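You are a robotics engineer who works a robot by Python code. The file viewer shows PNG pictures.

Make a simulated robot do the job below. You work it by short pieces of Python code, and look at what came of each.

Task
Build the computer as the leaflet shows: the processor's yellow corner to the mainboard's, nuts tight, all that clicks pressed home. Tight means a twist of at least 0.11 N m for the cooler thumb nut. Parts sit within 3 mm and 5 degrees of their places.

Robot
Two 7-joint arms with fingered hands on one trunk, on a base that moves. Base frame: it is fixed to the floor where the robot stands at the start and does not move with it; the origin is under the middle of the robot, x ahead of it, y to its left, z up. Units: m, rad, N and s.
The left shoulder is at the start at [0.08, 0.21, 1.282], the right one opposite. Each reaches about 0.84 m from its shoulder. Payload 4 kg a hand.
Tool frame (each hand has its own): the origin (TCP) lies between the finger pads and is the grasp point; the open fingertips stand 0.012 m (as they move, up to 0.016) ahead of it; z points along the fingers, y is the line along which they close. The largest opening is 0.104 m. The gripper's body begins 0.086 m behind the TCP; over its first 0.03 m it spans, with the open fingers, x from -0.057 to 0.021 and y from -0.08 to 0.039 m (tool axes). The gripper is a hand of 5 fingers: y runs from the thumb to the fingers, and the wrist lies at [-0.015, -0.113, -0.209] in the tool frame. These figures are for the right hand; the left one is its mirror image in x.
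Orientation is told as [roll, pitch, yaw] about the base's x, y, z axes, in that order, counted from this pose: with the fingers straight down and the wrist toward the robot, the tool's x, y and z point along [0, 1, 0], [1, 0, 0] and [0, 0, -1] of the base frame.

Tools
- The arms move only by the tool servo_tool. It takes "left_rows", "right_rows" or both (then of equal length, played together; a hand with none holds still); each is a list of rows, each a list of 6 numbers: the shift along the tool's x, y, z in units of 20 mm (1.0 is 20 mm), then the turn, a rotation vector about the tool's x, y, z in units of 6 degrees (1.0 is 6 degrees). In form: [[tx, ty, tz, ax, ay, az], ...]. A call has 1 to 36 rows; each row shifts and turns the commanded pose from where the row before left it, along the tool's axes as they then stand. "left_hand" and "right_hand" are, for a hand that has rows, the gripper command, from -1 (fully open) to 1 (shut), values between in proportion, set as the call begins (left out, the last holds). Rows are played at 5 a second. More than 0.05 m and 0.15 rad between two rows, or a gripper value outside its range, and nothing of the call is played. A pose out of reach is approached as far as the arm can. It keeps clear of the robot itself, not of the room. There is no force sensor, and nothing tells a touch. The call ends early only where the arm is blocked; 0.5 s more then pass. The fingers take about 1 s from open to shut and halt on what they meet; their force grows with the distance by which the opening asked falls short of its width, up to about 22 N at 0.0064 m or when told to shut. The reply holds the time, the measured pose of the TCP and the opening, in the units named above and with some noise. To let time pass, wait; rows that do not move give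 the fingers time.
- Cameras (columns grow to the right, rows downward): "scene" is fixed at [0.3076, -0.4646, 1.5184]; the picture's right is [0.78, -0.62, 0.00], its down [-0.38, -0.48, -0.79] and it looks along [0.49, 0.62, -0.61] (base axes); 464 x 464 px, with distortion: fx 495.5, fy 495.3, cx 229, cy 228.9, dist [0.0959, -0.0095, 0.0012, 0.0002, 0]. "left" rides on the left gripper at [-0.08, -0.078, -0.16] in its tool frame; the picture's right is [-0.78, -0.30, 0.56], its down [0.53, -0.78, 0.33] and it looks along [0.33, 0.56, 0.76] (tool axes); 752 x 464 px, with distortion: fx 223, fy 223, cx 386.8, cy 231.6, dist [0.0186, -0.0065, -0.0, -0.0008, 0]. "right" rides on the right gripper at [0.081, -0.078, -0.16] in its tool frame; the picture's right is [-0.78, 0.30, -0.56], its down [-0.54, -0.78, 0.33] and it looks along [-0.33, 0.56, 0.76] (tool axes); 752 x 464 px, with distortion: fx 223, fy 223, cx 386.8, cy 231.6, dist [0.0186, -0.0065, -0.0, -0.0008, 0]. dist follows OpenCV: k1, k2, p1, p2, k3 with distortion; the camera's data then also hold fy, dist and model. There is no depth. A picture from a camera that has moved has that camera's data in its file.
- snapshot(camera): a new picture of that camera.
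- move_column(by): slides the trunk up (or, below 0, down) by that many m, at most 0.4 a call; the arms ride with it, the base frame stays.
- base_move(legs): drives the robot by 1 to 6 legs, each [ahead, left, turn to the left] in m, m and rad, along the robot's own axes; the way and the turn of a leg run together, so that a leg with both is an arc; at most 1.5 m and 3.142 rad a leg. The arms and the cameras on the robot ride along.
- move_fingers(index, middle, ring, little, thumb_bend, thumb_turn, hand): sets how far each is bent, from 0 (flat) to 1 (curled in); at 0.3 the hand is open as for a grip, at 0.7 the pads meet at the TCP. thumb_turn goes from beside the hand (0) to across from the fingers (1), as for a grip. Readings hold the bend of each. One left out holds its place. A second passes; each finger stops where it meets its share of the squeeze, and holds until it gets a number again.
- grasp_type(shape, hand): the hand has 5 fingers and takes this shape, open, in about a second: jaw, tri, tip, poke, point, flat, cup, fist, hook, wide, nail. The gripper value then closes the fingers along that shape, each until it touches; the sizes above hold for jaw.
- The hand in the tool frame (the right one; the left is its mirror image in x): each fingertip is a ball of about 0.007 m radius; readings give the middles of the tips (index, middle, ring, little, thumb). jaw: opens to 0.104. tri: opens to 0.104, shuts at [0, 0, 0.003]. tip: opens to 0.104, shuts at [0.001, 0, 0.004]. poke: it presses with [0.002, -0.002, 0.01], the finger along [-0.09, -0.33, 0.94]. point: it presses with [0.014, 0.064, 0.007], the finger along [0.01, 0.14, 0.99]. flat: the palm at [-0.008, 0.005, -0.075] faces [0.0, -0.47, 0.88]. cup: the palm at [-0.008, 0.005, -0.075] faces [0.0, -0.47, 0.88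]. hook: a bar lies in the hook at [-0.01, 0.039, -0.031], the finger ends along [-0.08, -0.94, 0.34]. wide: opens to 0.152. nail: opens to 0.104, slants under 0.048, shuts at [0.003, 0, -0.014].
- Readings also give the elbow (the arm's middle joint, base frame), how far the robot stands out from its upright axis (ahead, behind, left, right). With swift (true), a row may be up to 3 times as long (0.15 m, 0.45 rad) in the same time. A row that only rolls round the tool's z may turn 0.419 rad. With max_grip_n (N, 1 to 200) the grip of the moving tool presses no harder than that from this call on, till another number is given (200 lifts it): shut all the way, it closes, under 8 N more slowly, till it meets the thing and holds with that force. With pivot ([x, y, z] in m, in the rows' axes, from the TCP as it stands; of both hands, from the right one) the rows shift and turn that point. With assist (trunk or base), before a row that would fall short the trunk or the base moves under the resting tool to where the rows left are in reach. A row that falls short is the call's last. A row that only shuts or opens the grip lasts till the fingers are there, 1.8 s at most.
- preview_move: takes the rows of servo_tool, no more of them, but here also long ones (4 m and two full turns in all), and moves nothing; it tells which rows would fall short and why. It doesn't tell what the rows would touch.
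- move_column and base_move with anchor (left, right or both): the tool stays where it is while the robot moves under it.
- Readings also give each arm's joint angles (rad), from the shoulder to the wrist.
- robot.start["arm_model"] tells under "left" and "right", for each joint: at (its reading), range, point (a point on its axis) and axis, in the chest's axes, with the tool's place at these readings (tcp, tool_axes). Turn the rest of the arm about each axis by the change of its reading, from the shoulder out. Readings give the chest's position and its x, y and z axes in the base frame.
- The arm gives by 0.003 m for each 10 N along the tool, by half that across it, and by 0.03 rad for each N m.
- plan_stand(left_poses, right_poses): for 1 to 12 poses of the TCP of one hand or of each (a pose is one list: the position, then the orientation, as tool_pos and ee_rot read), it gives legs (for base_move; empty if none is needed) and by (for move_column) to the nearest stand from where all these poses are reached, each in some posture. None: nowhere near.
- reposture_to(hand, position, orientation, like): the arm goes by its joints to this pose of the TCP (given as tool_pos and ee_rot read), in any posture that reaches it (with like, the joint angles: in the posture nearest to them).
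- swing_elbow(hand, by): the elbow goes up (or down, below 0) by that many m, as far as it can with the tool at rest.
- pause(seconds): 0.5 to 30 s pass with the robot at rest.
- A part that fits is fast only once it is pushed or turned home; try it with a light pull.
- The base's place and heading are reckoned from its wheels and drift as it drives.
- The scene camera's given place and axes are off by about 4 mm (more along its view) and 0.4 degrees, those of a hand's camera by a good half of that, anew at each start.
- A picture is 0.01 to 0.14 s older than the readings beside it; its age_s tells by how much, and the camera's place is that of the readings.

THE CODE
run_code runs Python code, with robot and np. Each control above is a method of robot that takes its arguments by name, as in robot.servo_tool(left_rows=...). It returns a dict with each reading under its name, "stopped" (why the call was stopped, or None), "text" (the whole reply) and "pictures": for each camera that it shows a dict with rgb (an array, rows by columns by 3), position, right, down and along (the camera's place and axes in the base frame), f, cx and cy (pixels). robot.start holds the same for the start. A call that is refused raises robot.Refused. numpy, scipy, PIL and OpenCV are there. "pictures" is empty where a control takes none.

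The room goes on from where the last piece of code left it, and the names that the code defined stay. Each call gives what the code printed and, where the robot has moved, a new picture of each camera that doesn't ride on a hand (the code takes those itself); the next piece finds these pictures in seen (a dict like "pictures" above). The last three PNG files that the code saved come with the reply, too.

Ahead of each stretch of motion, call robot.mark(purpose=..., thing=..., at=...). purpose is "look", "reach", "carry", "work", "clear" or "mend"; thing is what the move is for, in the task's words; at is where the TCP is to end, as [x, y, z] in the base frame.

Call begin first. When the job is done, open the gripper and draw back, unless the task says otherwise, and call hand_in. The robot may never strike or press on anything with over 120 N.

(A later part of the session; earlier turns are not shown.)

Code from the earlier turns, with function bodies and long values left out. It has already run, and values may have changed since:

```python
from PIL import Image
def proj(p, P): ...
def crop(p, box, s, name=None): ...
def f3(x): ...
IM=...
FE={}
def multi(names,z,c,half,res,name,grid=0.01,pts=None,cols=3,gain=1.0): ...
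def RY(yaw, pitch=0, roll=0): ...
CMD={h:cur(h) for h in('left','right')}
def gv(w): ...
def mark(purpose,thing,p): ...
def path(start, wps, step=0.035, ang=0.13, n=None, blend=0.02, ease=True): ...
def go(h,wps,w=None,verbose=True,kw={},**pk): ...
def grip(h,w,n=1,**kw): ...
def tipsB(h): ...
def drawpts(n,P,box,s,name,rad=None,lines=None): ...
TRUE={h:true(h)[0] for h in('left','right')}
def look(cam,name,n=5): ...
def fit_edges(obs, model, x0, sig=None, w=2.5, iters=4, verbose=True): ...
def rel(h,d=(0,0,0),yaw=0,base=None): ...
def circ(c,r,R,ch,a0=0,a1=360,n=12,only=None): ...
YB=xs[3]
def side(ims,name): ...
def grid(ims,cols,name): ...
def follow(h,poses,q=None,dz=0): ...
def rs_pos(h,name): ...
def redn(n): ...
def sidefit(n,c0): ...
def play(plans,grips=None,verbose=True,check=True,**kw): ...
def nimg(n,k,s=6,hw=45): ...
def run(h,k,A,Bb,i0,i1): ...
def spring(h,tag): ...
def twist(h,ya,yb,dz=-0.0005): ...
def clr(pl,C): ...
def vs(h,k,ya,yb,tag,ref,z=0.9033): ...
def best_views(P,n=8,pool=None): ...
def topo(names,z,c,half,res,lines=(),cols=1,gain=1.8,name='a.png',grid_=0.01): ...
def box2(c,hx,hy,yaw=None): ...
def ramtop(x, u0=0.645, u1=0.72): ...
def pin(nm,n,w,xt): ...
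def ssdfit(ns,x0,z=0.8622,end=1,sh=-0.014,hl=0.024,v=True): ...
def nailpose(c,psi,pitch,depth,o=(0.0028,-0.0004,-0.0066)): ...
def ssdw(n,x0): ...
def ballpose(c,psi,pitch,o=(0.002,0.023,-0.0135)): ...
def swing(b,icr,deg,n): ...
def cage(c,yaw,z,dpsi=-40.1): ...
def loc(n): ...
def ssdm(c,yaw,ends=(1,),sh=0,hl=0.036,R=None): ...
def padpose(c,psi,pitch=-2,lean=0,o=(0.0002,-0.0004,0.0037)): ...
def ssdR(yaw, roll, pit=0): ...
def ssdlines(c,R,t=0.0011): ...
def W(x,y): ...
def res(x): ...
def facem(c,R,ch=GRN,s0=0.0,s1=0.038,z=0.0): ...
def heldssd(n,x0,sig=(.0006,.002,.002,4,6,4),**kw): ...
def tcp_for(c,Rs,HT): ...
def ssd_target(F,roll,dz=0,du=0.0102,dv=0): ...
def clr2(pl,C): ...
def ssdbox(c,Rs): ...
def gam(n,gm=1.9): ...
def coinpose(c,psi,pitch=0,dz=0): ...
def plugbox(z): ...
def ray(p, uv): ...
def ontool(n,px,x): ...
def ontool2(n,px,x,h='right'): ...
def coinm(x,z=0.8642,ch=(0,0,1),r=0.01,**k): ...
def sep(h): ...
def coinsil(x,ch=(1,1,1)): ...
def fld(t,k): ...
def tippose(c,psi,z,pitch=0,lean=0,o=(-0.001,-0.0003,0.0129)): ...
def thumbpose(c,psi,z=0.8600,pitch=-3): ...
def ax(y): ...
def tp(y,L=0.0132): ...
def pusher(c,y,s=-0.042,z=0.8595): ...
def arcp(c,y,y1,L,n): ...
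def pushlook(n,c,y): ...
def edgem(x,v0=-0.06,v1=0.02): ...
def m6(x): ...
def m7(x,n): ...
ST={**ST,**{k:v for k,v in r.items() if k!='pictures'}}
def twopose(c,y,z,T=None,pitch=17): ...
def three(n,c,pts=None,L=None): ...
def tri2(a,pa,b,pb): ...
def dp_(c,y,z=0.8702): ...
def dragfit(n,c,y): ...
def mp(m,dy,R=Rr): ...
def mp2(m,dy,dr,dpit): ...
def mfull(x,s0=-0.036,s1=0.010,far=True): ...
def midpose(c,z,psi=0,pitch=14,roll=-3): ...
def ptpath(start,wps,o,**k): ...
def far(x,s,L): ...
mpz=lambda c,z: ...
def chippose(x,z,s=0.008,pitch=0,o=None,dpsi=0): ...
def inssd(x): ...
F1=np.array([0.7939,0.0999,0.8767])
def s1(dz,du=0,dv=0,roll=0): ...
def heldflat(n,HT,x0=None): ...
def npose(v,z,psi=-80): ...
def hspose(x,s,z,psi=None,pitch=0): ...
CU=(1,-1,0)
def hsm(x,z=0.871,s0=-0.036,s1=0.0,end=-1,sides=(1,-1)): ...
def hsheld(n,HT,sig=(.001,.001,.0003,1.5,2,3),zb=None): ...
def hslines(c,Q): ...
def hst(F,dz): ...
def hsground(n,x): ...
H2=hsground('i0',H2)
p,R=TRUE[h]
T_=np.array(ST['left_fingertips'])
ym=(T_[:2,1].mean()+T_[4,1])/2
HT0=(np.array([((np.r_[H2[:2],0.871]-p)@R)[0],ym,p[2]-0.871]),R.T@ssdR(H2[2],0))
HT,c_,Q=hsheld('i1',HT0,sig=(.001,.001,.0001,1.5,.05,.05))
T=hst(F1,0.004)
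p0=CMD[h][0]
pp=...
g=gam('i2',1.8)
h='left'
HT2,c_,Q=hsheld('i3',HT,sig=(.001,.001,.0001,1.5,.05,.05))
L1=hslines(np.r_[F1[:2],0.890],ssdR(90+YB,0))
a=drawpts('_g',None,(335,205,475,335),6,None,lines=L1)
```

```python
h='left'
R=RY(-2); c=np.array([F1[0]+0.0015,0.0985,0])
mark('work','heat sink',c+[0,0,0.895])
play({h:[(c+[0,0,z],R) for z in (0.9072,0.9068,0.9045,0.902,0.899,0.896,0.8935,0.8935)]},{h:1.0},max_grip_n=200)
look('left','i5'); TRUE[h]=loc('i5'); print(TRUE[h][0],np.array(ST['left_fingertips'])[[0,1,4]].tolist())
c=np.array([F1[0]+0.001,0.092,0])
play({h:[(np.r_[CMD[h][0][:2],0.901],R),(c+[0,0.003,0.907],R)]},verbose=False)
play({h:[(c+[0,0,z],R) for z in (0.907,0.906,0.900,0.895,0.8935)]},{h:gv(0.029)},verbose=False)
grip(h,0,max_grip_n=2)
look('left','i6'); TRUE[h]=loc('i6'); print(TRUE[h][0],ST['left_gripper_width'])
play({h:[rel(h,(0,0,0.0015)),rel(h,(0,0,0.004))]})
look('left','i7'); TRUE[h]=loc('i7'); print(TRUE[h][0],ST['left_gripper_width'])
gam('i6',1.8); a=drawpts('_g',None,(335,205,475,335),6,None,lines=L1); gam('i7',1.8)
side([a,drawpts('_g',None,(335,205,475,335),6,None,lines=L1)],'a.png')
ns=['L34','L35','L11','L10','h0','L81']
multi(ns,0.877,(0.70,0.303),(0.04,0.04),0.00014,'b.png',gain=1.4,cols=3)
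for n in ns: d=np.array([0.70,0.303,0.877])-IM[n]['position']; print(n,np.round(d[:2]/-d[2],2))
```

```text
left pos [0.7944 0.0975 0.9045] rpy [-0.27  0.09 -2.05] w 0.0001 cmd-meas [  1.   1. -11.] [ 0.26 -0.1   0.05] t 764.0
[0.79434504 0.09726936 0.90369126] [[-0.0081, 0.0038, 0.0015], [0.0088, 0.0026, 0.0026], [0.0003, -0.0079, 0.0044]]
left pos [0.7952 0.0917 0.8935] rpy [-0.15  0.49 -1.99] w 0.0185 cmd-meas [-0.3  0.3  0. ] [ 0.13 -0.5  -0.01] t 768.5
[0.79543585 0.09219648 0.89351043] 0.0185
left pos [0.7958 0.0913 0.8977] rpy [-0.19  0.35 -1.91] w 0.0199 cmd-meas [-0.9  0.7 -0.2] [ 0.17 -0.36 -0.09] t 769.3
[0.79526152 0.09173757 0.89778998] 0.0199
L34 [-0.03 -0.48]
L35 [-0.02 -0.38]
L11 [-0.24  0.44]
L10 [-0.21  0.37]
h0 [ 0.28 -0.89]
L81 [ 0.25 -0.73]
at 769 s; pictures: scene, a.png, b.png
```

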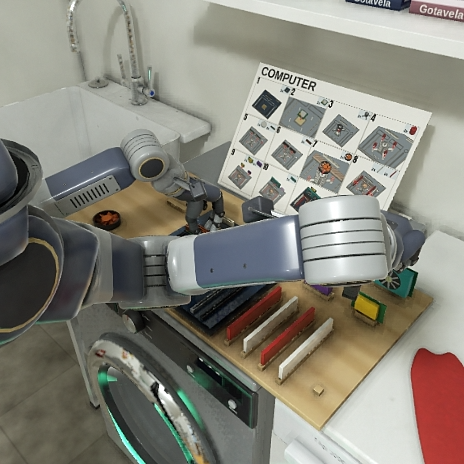

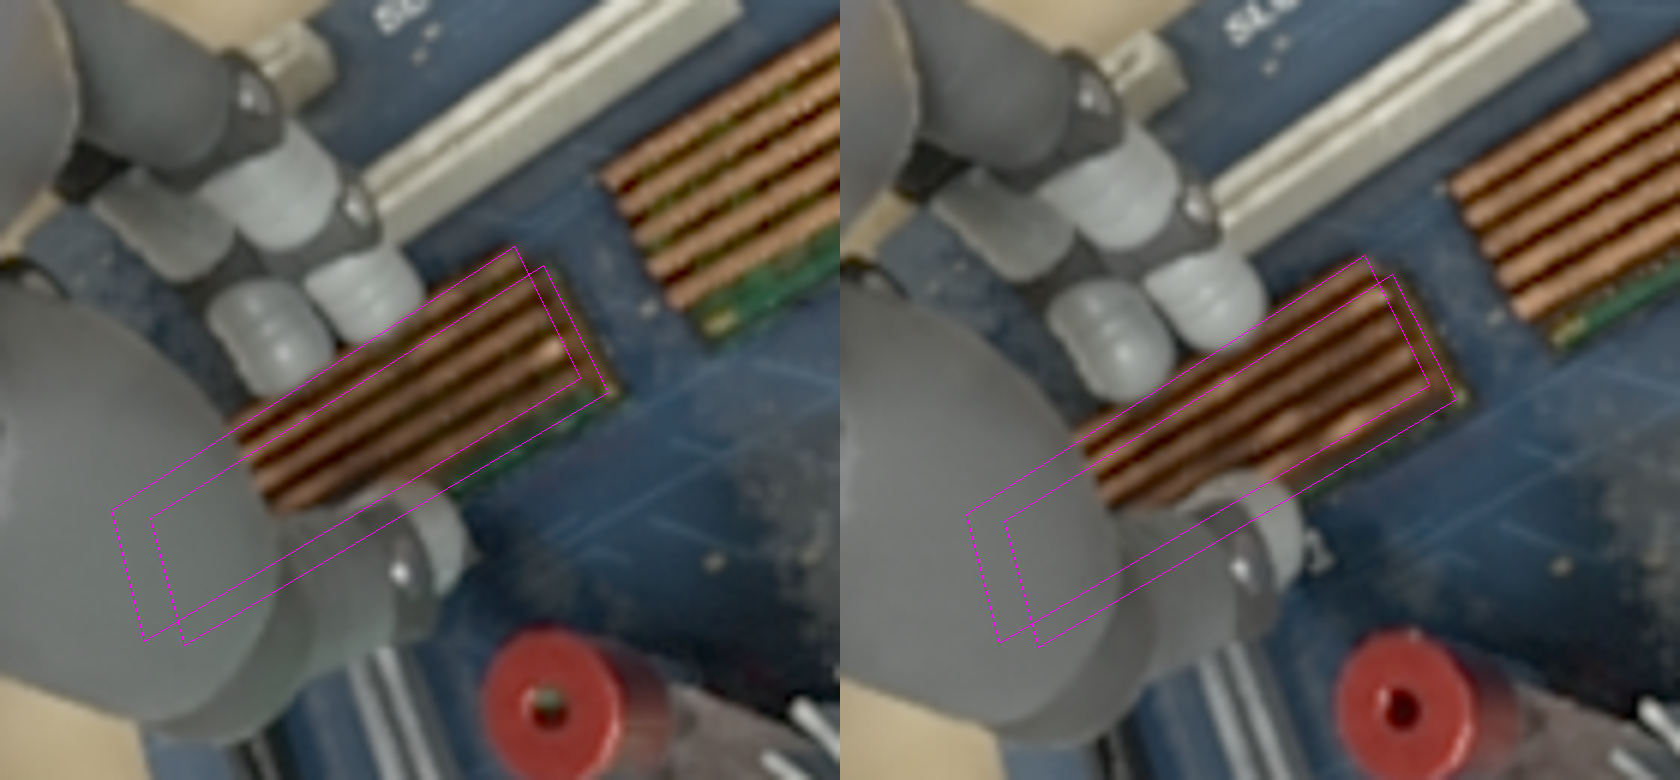

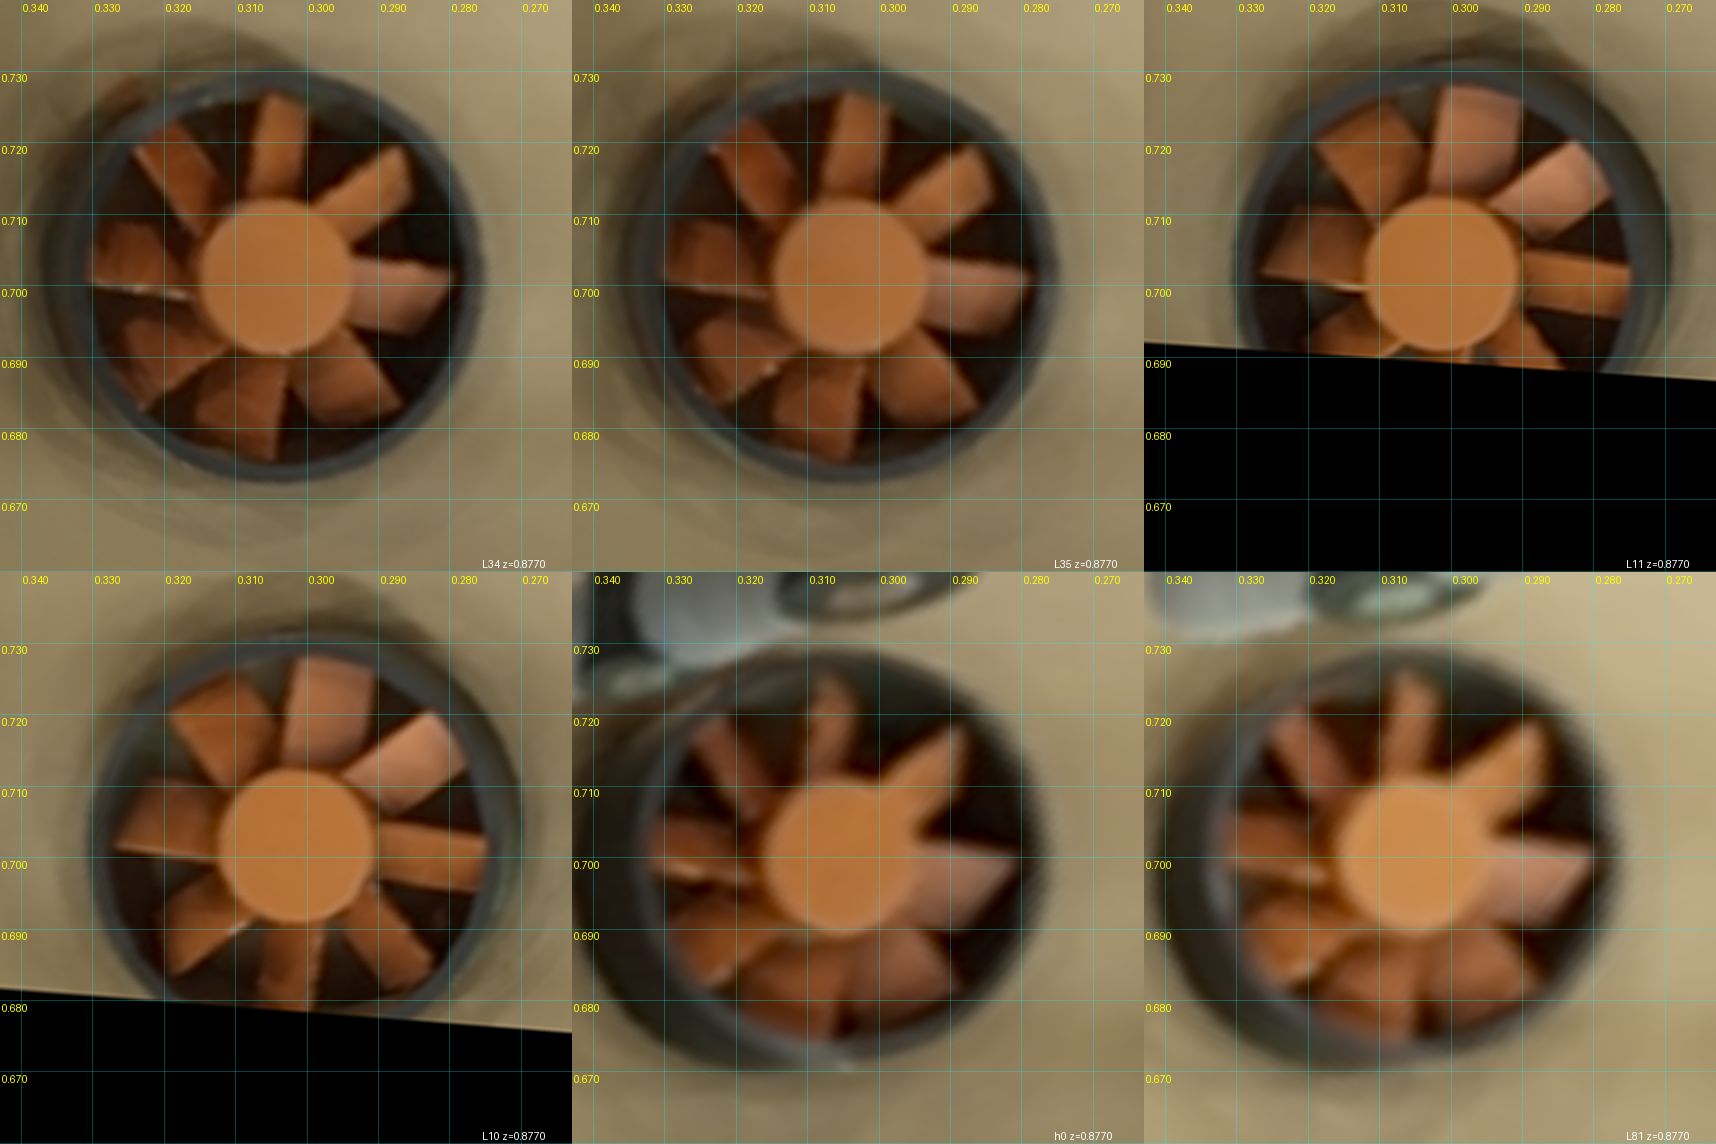

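```python
import inspect
print([k for k in IM])
print({k:(v if not isinstance(v,dict) else {a:b for a,b in v.items() if a in('gone','since')}) for k,v in FE.items()})
look('scene','S_770'); look('left','L770')
Image.fromarray(np.clip(IM['S_770']['rgb'],0,255).astype(np.uint8)).resize((1392,1392),Image.BICUBIC).save('a.png')
Image.fromarray(np.clip(IM['L770']['rgb'],0,255).astype(np.uint8)).resize((1504,928),Image.BICUBIC).save('b.png')
import os; print(sorted(os.listdir('.'))[:200])
```

```text
['S0', 'L0', 'R0', 'S1', 'L1', 'R1', 'L2', 'R2', 'S2', 'L3', 'S3', 'L4', 'S4', 'L5', 'S5', 'L6', 'R6', 'S6', 'L7', 'R7', 'L8', 'R8', 'L9', 'L10', 'R10', 'S10', 'L11', 'L12', 'R12', 'L13', 'R13', 'L14', 'R14', 'L15', 'R15', 'L16', 'L17', 'L18', 'R18', 'S18', 'R19', 'R20', 'R21', 'R22', 'L22', 'S22', 'R23', 'R24', 'R25', 'R26', 'FR2a', 'FR2b', 'FR3a', 'FR3b', 'FR4a', 'FR4b', 'FR5a', 'FR5b', 'FR5c', 'FR5d', 'FR6a', 'FR6b', 'FR7a', 'FR7b', 'FR8a', 'FR8b', 'FRo', 'FR9a', 'FR9b', 'FR10a', 'FR10b', 'FR11a', 'FR11b', 'FR11c', 'FR11d', 'FR12a', 'FR12b', 'FR13a', 'FR13b', 'FR14a', 'FR14b', 'FR15a', 'FR15b', 'FR16a', 'FR16b', 'FR17a', 'S30', 'FR17b', 'FR18a', 'R30', 'R31', 'R32', 'R33', 'L30', 'L31', 'L32', 'L33', 'L34', 'L35', 'NR2a', 'NR2b', 'NR3a', 'NR3b', 'NR4a', 'NR4b', 'NR5a', 'NR5b', 'NR6a', 'NR6b', 'NR7a', 'NR7b', 'NR8a', 'NR8b', 'NR9a', 'NR9b', 'NR10a', 'NR10b', 'NR11a', 'NR11b', 'NR12a', 'NR12b', 'NR13a', 'NR13b', 'g0', 'g1', 'g2', 'g3', 'g4', 'g5', 'g6', 'S40', 'S60', 'L60', 'R60', 'R61', 'S61', 'R62', 'S62', 'R63', 'R64', 'R65', 'tmp', 'R66', 'R67', 'FL1b', 'R68', 'S68', 'L68', 'L69', 'S69', 'L70', 'L71', 'L72', 'S72', 'R72', 'R73', 'L73', 'R74', 'L74', 'S74', 'R75', 'L75', 'S75', 'R76', 'L76', 'S76', 'L77', 'L78', 'NL1a', 'NL1b', 'NL2a', 'NL2b', 'NL3a', 'NL3b', 'NL4a', 'NL4b',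 'NL5a', 'NL5b', 'NL6a', 'NL6b', 'NL7a', 'NL7b', 'NL8a', 'NL8b', 'NL9a', 'NL9b', 'NL10a', 'NL10b', 'NL11a', 'NL11b', 'NLs', 'NLo', 'NLts', 'NLto', 'FL2p', 'FL2a', 'FL2b', 'FL3a', 'FL3b', 'FL4a', 'FL4b', 'FL5a', 'FL5b', 'FL6a', 'FL6b', 'FL7a', 'FL7b', 'FL8a', 'FL8b', 'FL9a', 'FL9b', 'FL10a', 'FL10b', 'FL10s', 'FL10o', 'R80', 'S80', 'FL11a', 'FL11s', 'FL11o', 'FL12a', 'FL12s', 'FL12o', 'FL13a', 'FL13s', 'FL13o', 'FL14a', 'FL14s', 'FL14o', 'FL15a', 'FL15s', 'FL15o', 'Ta', 'Tb', 'Tcs', 'Tco', 'L81', 'R81', 'S81', 'R82', 'S82', 'R83', 'S83', 'R84', 'S84', 'R85', 'S85', 'R86', 'S86', 'R87', 'S87', 'R88', 'S88', 'R89', 'S89', 'R90', 'S90', 'R91', 'S91', 'R92', 'S92', 'R93', 'S93', 'R94', 'R95', 'S95', 'R96', 'S96', 'R97', 'S97', 'R98', 'S98', 'R99', 'R100', 'R101', 'R102', 'S102', 'R103', 'S103', 'R104', 'R105', 'R106', 'S106', 'R107', 'R108', 's2a', 's2s', '_g', 's2b', 's2c', 's2d', 's2e', 'c0', 'c0l', 'c1', 'c1l', 'c2', 'c2s', 'c3', 'c3s', 'c4', 'c4s', 'c5', 'c5s', 'c6', 'c7', 'c8', 'c9', 'c10', 'c11', 'c12', 'sc1', 'f0', 'f0r', 'f0s', 'f1', 'f1s', 'f2', 'f2r', 'f2s', 'f3', 'f3s', 'f4', 'f4s', 'f5', 'f5s', 'f6', 'f6s', 'f6r', 'f7', 'f7s', 'f8', 'f8s', 'f8r', 'f9', 'f9s', 'f9r', 'f10', 'f10s', 'f10r', 'f11', 'f11s', 'f11r', 'f12', 'f13', 'f14', 'f15', 'g4_', 'g4r', 'g4s', 'g5_', 'g6_', 'g7_', 'g8_', 'g9_', 'g10_', 'g11_', 'g12_', 'h0', 'h1', 'h2', 'h3', 'h4', 'h5', 'h6', 'h7', 'h8', 'h9', 'h10', 'i0', 'i1', 'i2', 'i3', 'i4', 'i5', 'i6', 'i7']
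{'tri': {}, 'ssd2': {}, 'slot1': {}, 'slot2': {}, 'power': {}, 'ssd1': {}, 'sock': {'gone': 13}, 'caps': {}, 'comp1': {}, 'comp2': {}, 'ssdFa': {'gone': 309}, 'ssdFb': {'gone': 309}, 'ring': {'gone': 306}, 'cpu': {'gone': 5}, 'ssdR': {'gone': 240}, 'lf00': {}, 'lf01': {}, 'lf02': {}, 'lf10': {}, 'lf11': {}, 'lf12': {}, 'lf13': {}, 'lf20': {}, 'lf21': {}, 'lf22': {}, 'lf23': {}, 'd0': {}, 'd1': {}, 'd2': {}, 'd3': {}, 'd4': {}, 'd5': {}, 'd6': {}, 'd7': {}, 'd8': {}, 'd9': {}, 'd10': {}, 'd11': {}, 'd12': {}, 'd13': {}, 'd14': {}, 'd15': {}, 'd16': {}, 'compL2a': {}, 'compL2b': {}, 'a46': {}, 'a47': {}, 'a48': {}, 'a49': {}, 'a50': {}, 'bar1': {}, 'bar2': {}, 'ssdRa': {'gone': 240}, 'gfan1': {}, 'gfan2': {}}
['.link', '.mark', '.new', '.shown', 'a.png', 'b.png', 'c.png', 'd.png', 'leaf.png', 'left.png', 'now.json', 'pics', 'printed.txt', 'right.png', 'scene.png']
at 769 s; pictures: a.png, b.png
```

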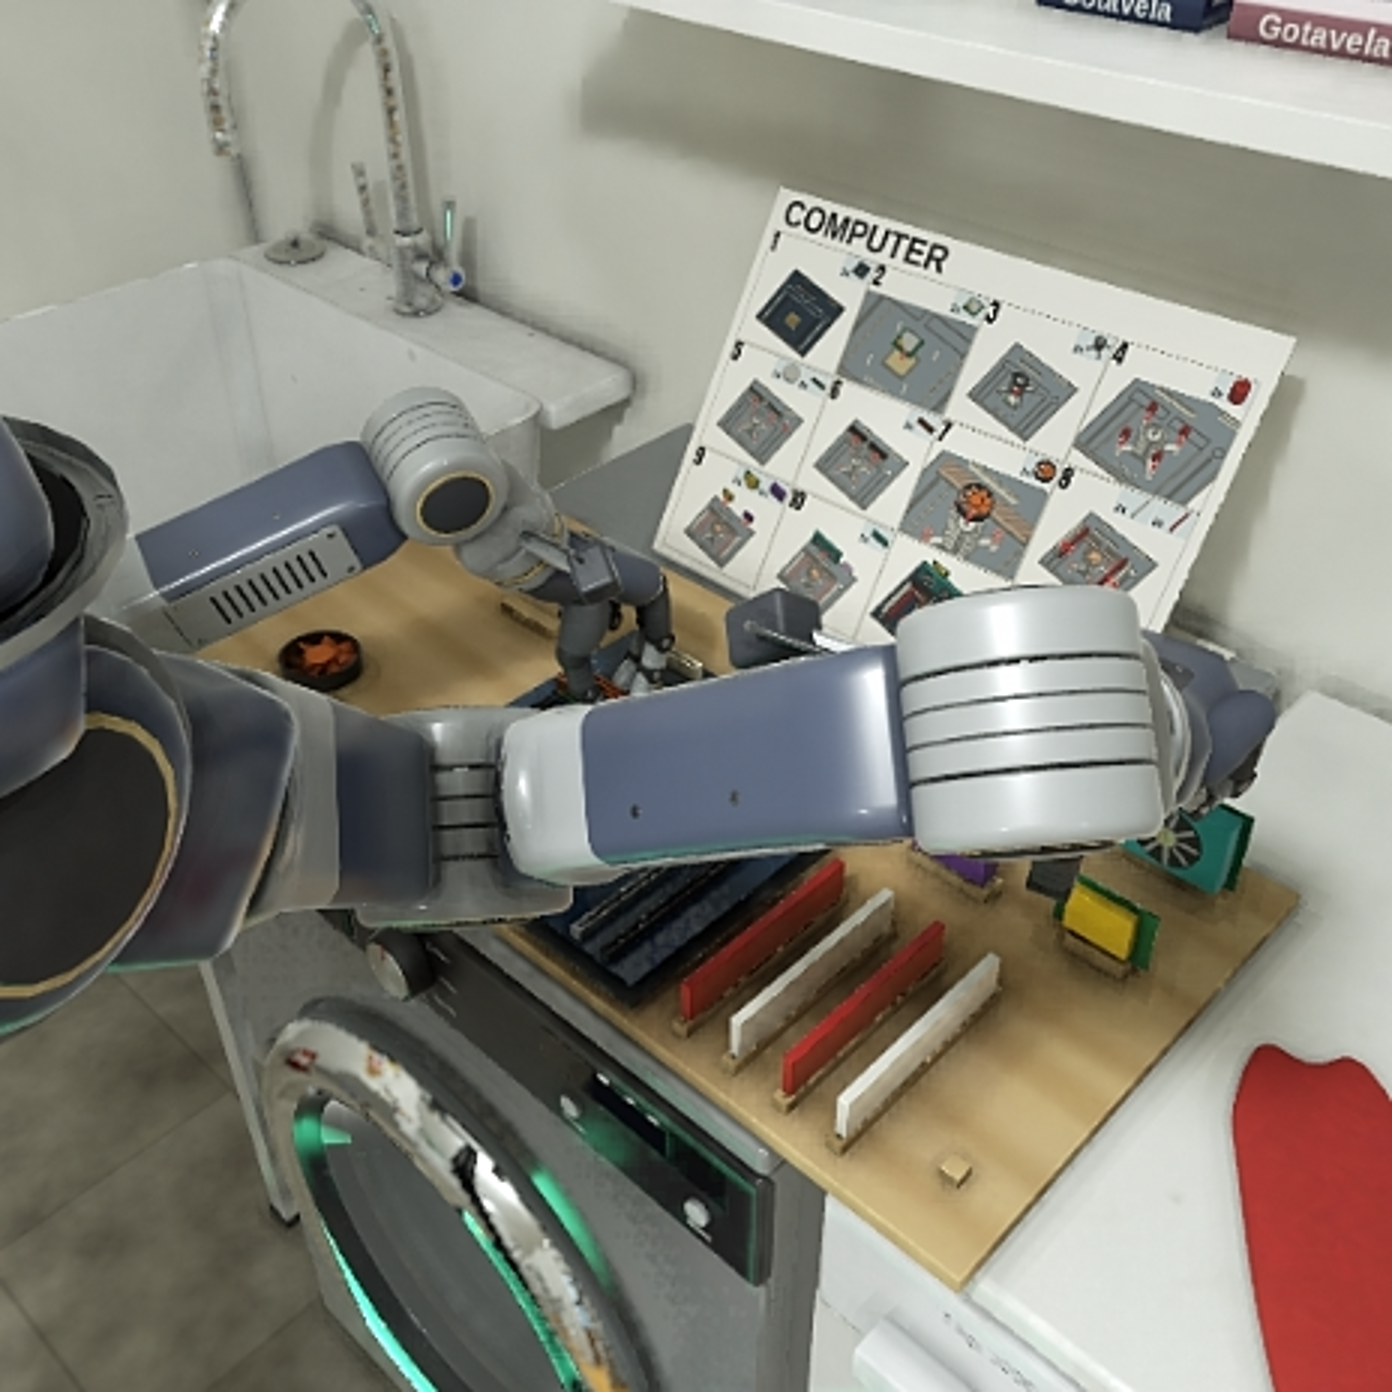

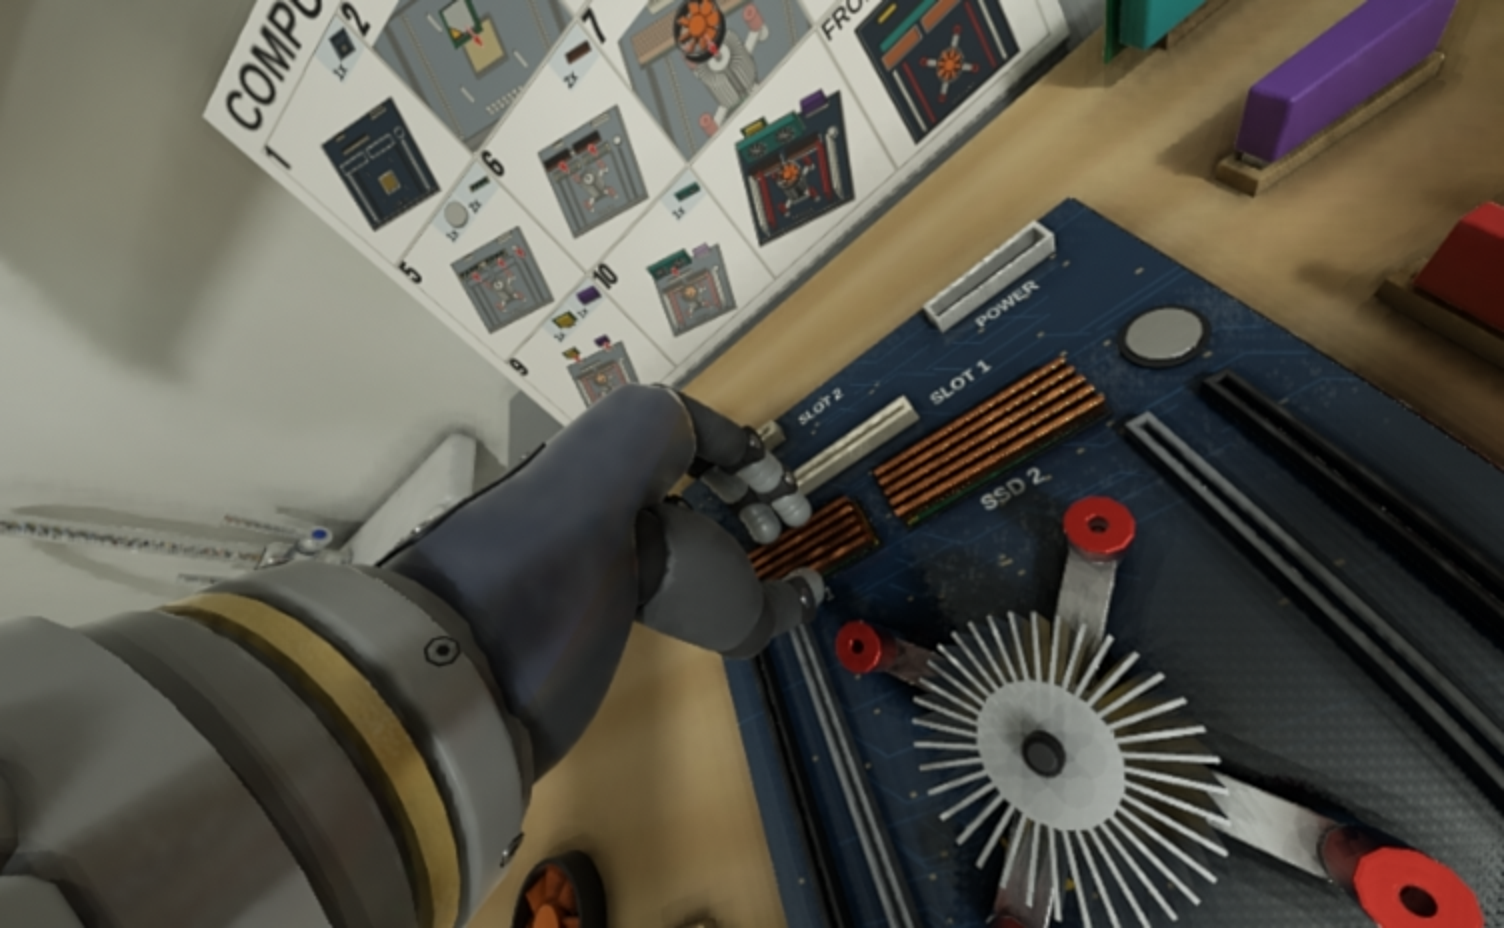

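```python
FAN=np.array([0.7013,0.3030,0.8735])
print(best_views(FAN,14))
ims=[]
for n in ['L34','L35','L10','L11','h0','L81']:
    w=proj(IM[n],FAN)[0].astype(int); gam(n,1.6)
    x0=int(np.clip(w[0]-50,0,752-100)); y0=int(np.clip(w[1]-50,0,464-100))
    ims.append(crop(IM['_g'],(x0,y0,x0+100,y0+100),6))
grid(ims,3,'a.png')
Image.open('leaf.png').save('b.png'); print(Image.open('leaf.png').size)
```

```text
[(np.float64(0.17952637060334975), 'L34', [-0.02, -0.47], [483, 221]), (np.float64(0.21099542048368156), 'g9_', [-0.02, 0.83], [246, 24]), (np.float64(0.21479586431066408), 'L11', [-0.23, 0.43], [462, 437]), (np.float64(0.22106195567585307), 'L35', [-0.02, -0.37], [495, 239]), (np.float64(0.22129231089914794), 'L68', [-0.02, -0.37], [495, 239]), (np.float64(0.23162345511708715), 'h1', [0.32, -0.96], [393, 191]), (np.float64(0.2383678213470884), 'h2', [0.3, -0.9], [398, 196]), (np.float64(0.24412605079496355), 'h0', [0.28, -0.87], [401, 198]), (np.float64(0.24683026545137376), 'L10', [-0.2, 0.36], [476, 422]), (np.float64(0.2562322121502838), 'L5', [0.7, 1.0], [322, 283]), (np.float64(0.25957863916188945), 'L3', [0.66, 0.98], [325, 286]), (np.float64(0.27070785412135234), 'L4', [0.61, 0.9], [335, 289]), (np.float64(0.2847450466620395), 'L2', [0.54, 0.8], [349, 290]), (np.float64(0.28958321076398214), 'L81', [0.26, -0.72], [414, 218])]
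(1500, 1150)
at 769 s; pictures: a.png, b.png
```

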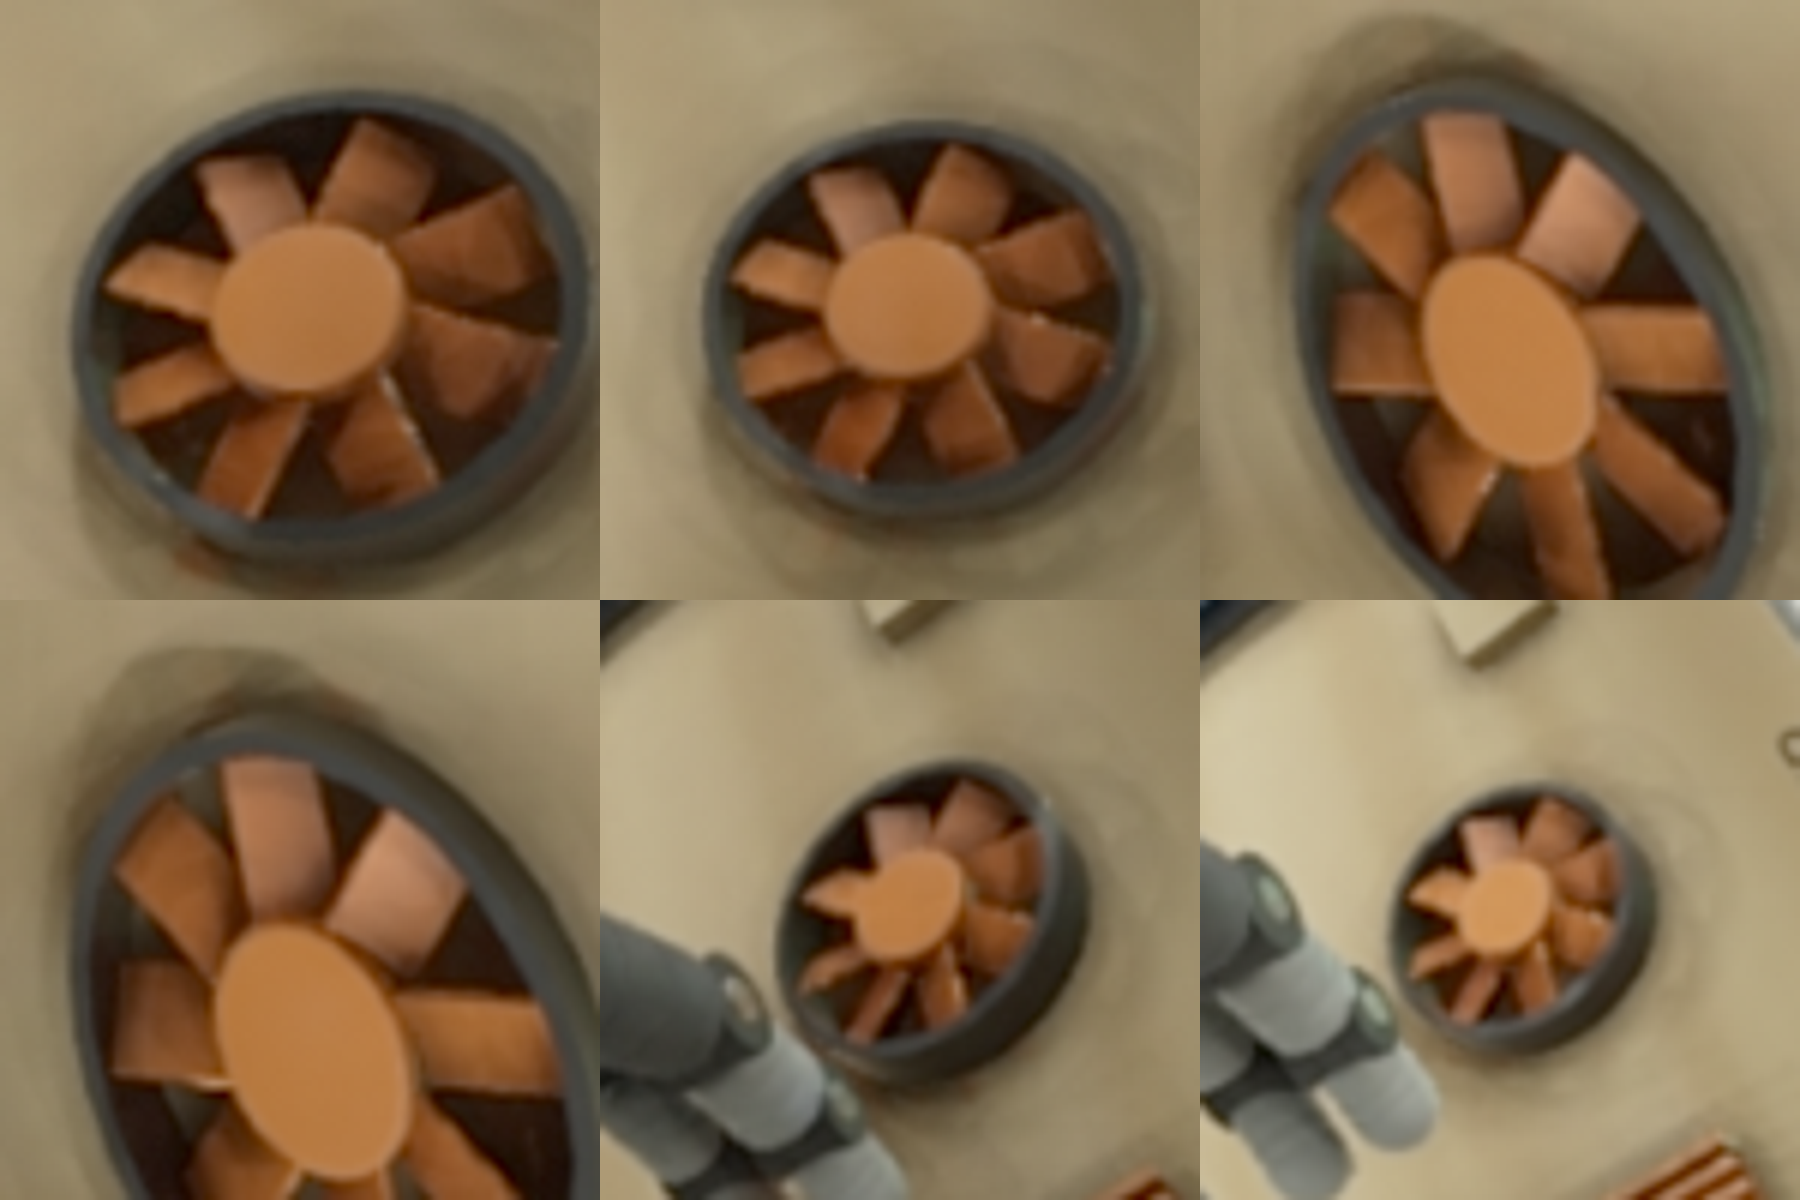

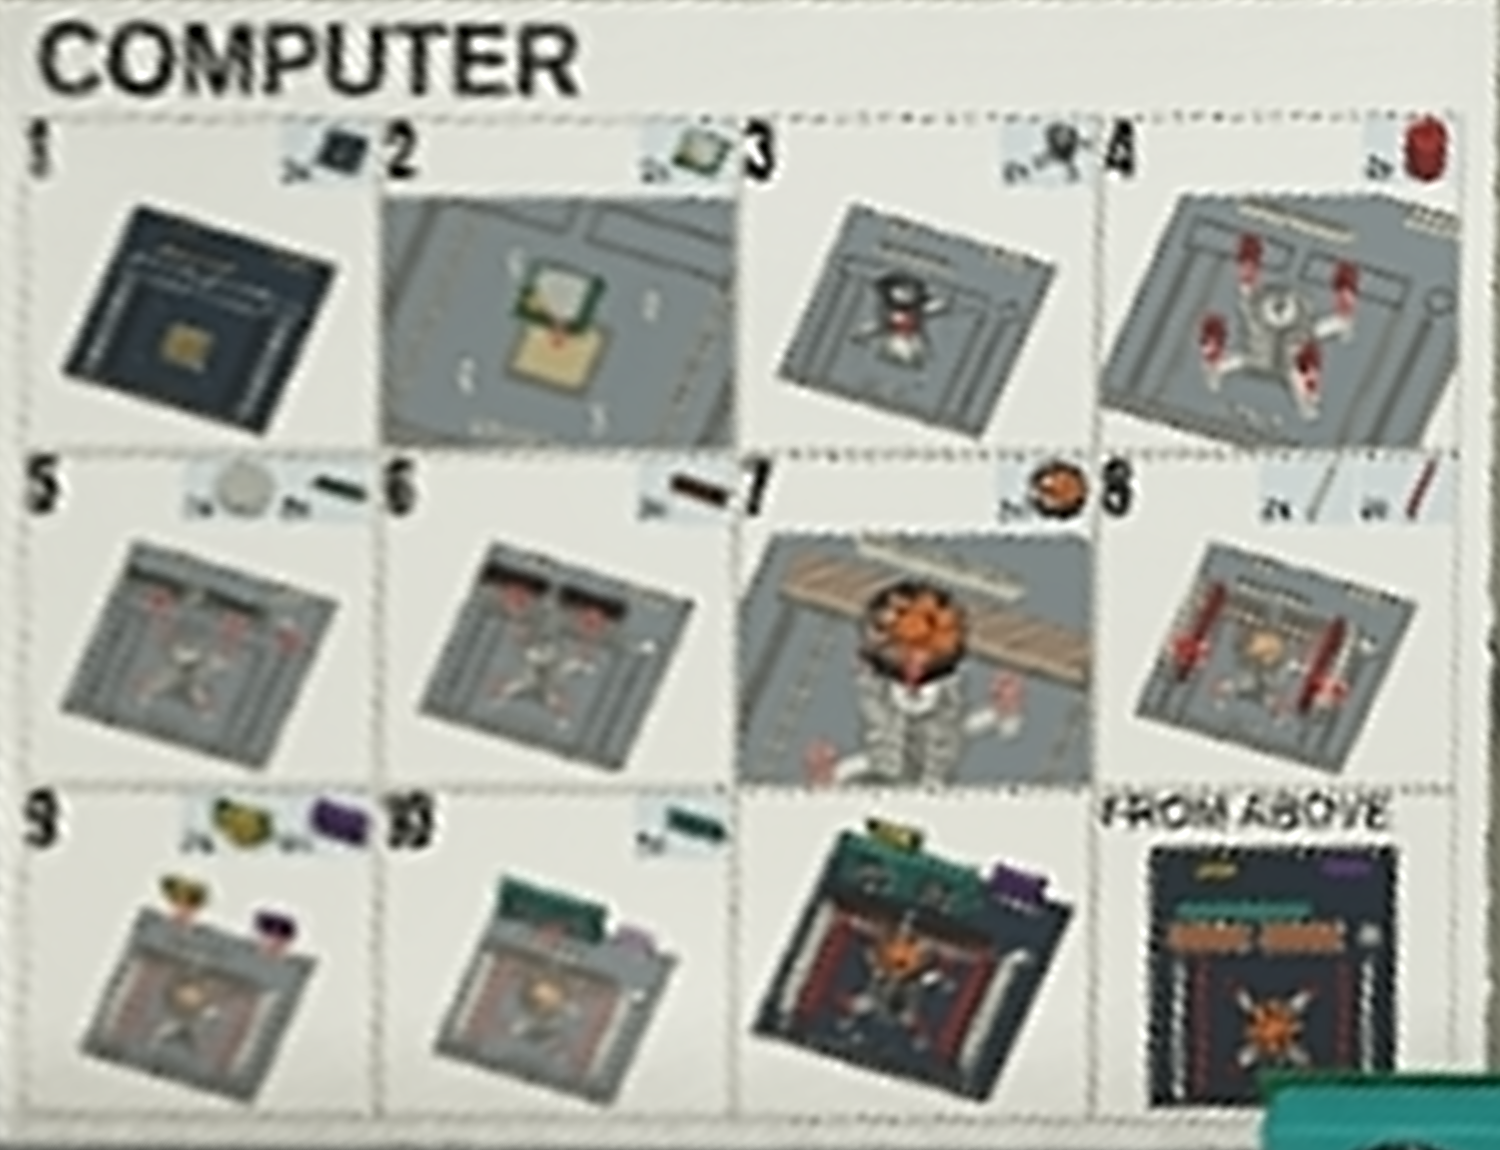

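```python
obs=['L34','L35','L10','L11','h0','h1','h2','L81','L5','g9_']
# hub top
def mod(x): return circ(np.array([x[0],x[1],x[2]]),x[3],np.eye(3),(0.6,0.6,-0.3),n=16)
xh=fit_edges(obs[:8],mod,[0.7013,0.3030,0.875,0.011],sig=[.003,.003,.004,.002])
multi(obs[:8],float(xh[2]),xh[:2],0.04,0.00018,'a.png',cols=4,gain=1.6)
print([ (k,np.round(v['P'],3)) if 'P' in v else (k,list(v.keys())) for k,v in FE.items() if k.startswith('lf')])
```

```text
fit [0.7011 0.3029 0.8741 0.0109] sd [0.     0.     0.0001 0.    ] n 254 rms 0.1908
[('lf00', ['X', 'ref', 'plane', 'half', 'e1', 'e2', 'obs']), ('lf01', ['X', 'ref', 'plane', 'half', 'e1', 'e2', 'obs']), ('lf02', ['X', 'ref', 'plane', 'half', 'e1', 'e2', 'obs']), ('lf10', ['X', 'ref', 'plane', 'half', 'e1', 'e2', 'obs']), ('lf11', ['X', 'ref', 'plane', 'half', 'e1', 'e2', 'obs']), ('lf12', ['X', 'ref', 'plane', 'half', 'e1', 'e2', 'obs']), ('lf13', ['X', 'ref', 'plane', 'half', 'e1', 'e2', 'obs']), ('lf20', ['X', 'ref', 'plane', 'half', 'e1', 'e2', 'obs']), ('lf21', ['X', 'ref', 'plane', 'half', 'e1', 'e2', 'obs']), ('lf22', ['X', 'ref', 'plane', 'half', 'e1', 'e2', 'obs']), ('lf23', ['X', 'ref', 'plane', 'half', 'e1', 'e2', 'obs'])]
at 769 s; pictures: a.png
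```

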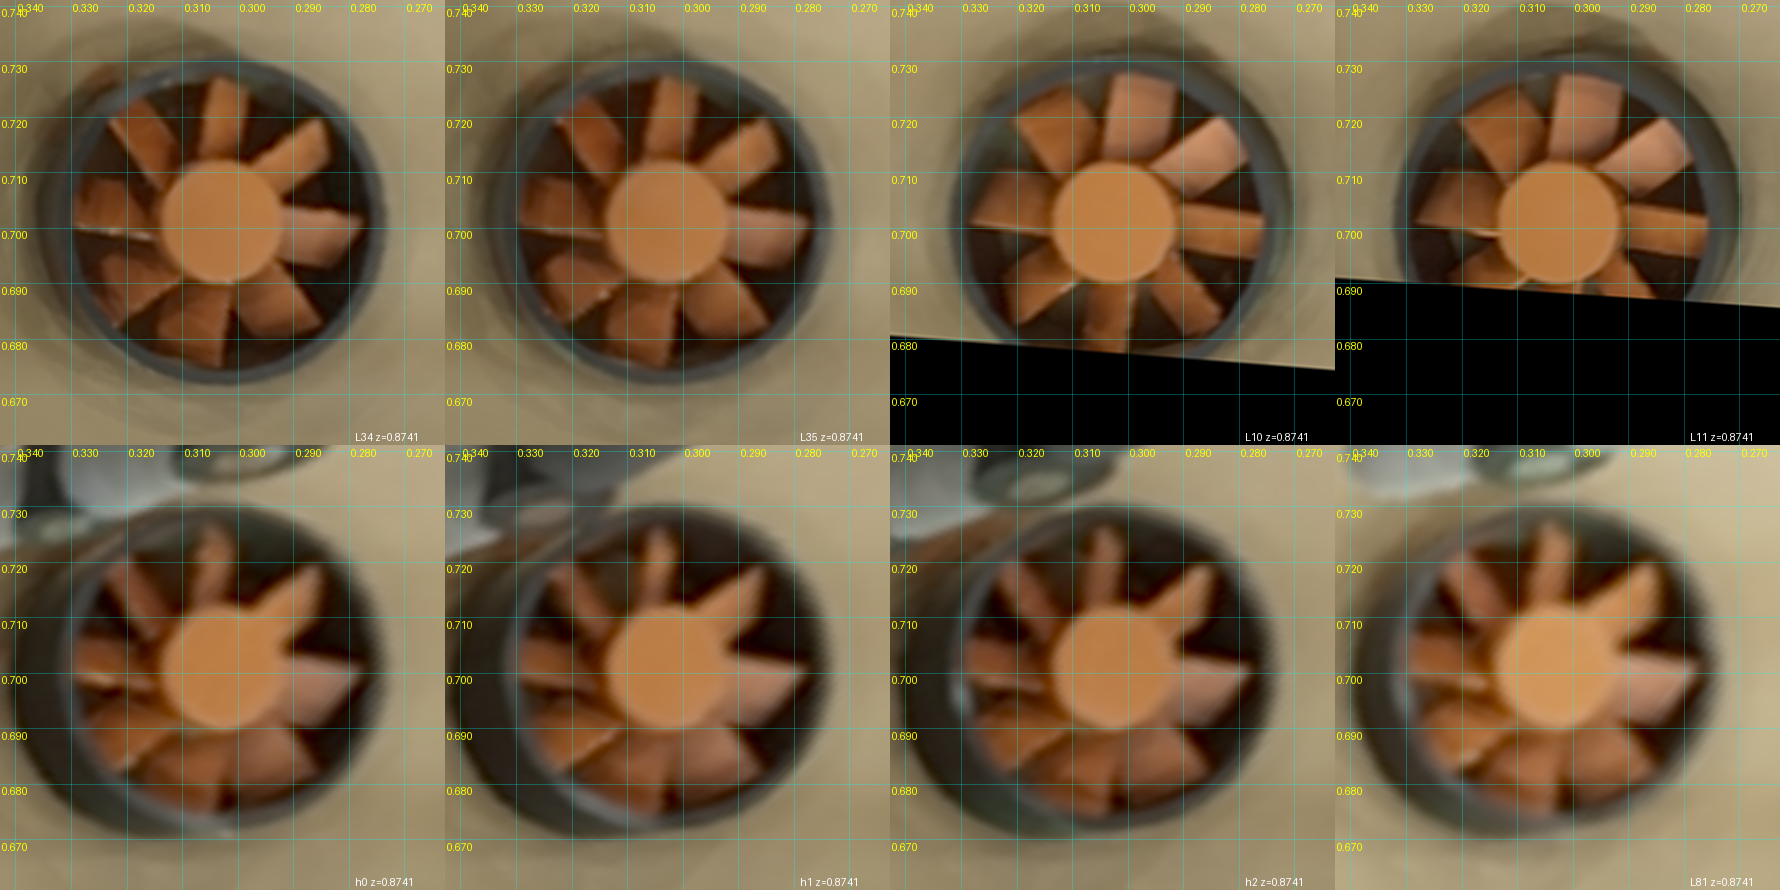

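```python
seen_=set()
for n,p in IM.items():
    if 'tips' not in p: continue
    for h in('left','right'):
        T_=p['tips'][h]; key=(h,round(T_[0,1]-T_[4,1],3),round(T_[0,0],3))
        if key in seen_: continue
        seen_.add(key)
        if T_[0,1]-T_[4,1]>0.05: print(n,h,np.round(T_*1e3).astype(int).tolist())
r=loc('L770'); print(f3(r[0]))
PIN=np.array([0.7033,0.0346,0.9405])
bv=best_views(PIN,40); print([(b[1],round(b[0],2),b[2]) for b in bv if IM[b[1]]['seq']>300])
```

```text
L2 left [[-9, 36, 4], [8, 36, 4], [25, -7, -55], [36, -8, -62], [0, -37, 3]]
L2 right [[6, 58, 3], [-11, 59, 4], [-28, 59, 0], [-44, 57, -19], [0, -59, 2]]
L3 left [[-9, 34, 4], [10, 34, 4], [25, -7, -55], [36, -8, -61], [0, -35, 3]]
L5 left [[-8, 24, 4], [9, 24, 4], [26, -7, -56], [36, -8, -63], [0, -26, 3]]
L8 left [[-9, 31, 5], [8, 32, 4], [25, -7, -56], [36, -8, -63], [0, -32, 4]]
L10 left [[-8, 47, 4], [9, 47, 4], [24, -7, -55], [36, -8, -61], [0, -48, 3]]
L11 left [[-8, 34, 4], [9, 35, 4], [24, -7, -55], [36, -8, -61], [0, -36, 3]]
L12 left [[-9, 32, 4], [9, 31, 3], [25, -5, -66], [37, -6, -71], [-1, -34, 3]]
L15 left [[-8, 32, 4], [8, 32, 4], [25, -5, -65], [37, -6, -71], [1, -34, 3]]
FRo right [[9, 47, 4], [-9, 47, 4], [-24, -8, -56], [-37, -8, -62], [1, -48, 4]]
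L30 left [[-2, 57, 3], [9, -3, -45], [26, -8, -55], [36, -7, -62], [0, -58, 2]]
L81 right [[0, 59, 3], [-9, -5, -43], [-26, -6, -56], [-36, -10, -62], [0, -58, 2]]
R97 right [[2, 26, -13], [-9, -4, -47], [-25, -6, -56], [-36, -8, -61], [1, -26, -15]]
R98 right [[2, 26, -14], [-9, -4, -47], [-25, -6, -56], [-36, -8, -61], [2, -27, -15]]
c1 right [[2, 55, 3], [-9, -5, -46], [-25, -6, -59], [-36, -7, -65], [-1, -54, 3]]
f8 left [[-10, 78, -8], [10, 38, -5], [25, -10, -63], [36, -10, -67], [-46, -31, -4]]
f9 left [[-10, 78, -8], [10, 84, -3], [25, -10, -63], [36, -10, -67], [-73, -37, -21]]
f13 left [[-10, 87, -14], [10, 84, -2], [25, -10, -63], [36, -10, -67], [-20, 30, -25]]
[0.7953 0.0917 0.8978]
[('g8_', np.float64(0.09), [-0.09, 0.11]), ('g7_', np.float64(0.09), [-0.08, 0.11]), ('g5_', np.float64(0.1), [-0.07, 0.02]), ('g6_', np.float64(0.1), [-0.08, 0.02]), ('g4_', np.float64(0.1), [-0.08, 0.03]), ('i3', np.float64(0.12), [-0.08, 0.16]), ('i6', np.float64(0.12), [-0.1, 0.17]), ('i2', np.float64(0.12), [-0.07, 0.16]), ('L770', np.float64(0.12), [-0.09, 0.17]), ('i7', np.float64(0.12), [-0.09, 0.17]), ('i5', np.float64(0.13), [-0.08, 0.11]), ('i4', np.float64(0.13), [-0.07, 0.11])]
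at 769 s; pictures: none, as the robot has not moved
```

```python
obs=['g8_','g5_','g4_','i3','i6','L770','i5']
def mod(x): return circ(np.array([x[0],x[1],x[2]]),x[3],np.eye(3),(0.33,0.33,0.33),n=24)
xc=fit_edges(obs,mod,[0.7033,0.0346,0.9327,0.0145],sig=[.003,.003,.0005,.002])
multi(obs[:4]+obs[4:],0.9327,xc[:2],0.02,0.0001,'a.png',cols=4,gain=1.6,grid=0.005,pts=[xc[:2]])
multi(obs[:4]+obs[4:],0.9405,xc[:2],0.01,0.00005,'b.png',cols=4,gain=2.2,grid=0.005,pts=[xc[:2]])
```

```text
fit [0.7033 0.0354 0.9308 0.0139] sd [0.     0.     0.0002 0.    ] n 337 rms 0.2704
at 769 s; pictures: a.png, b.png
```

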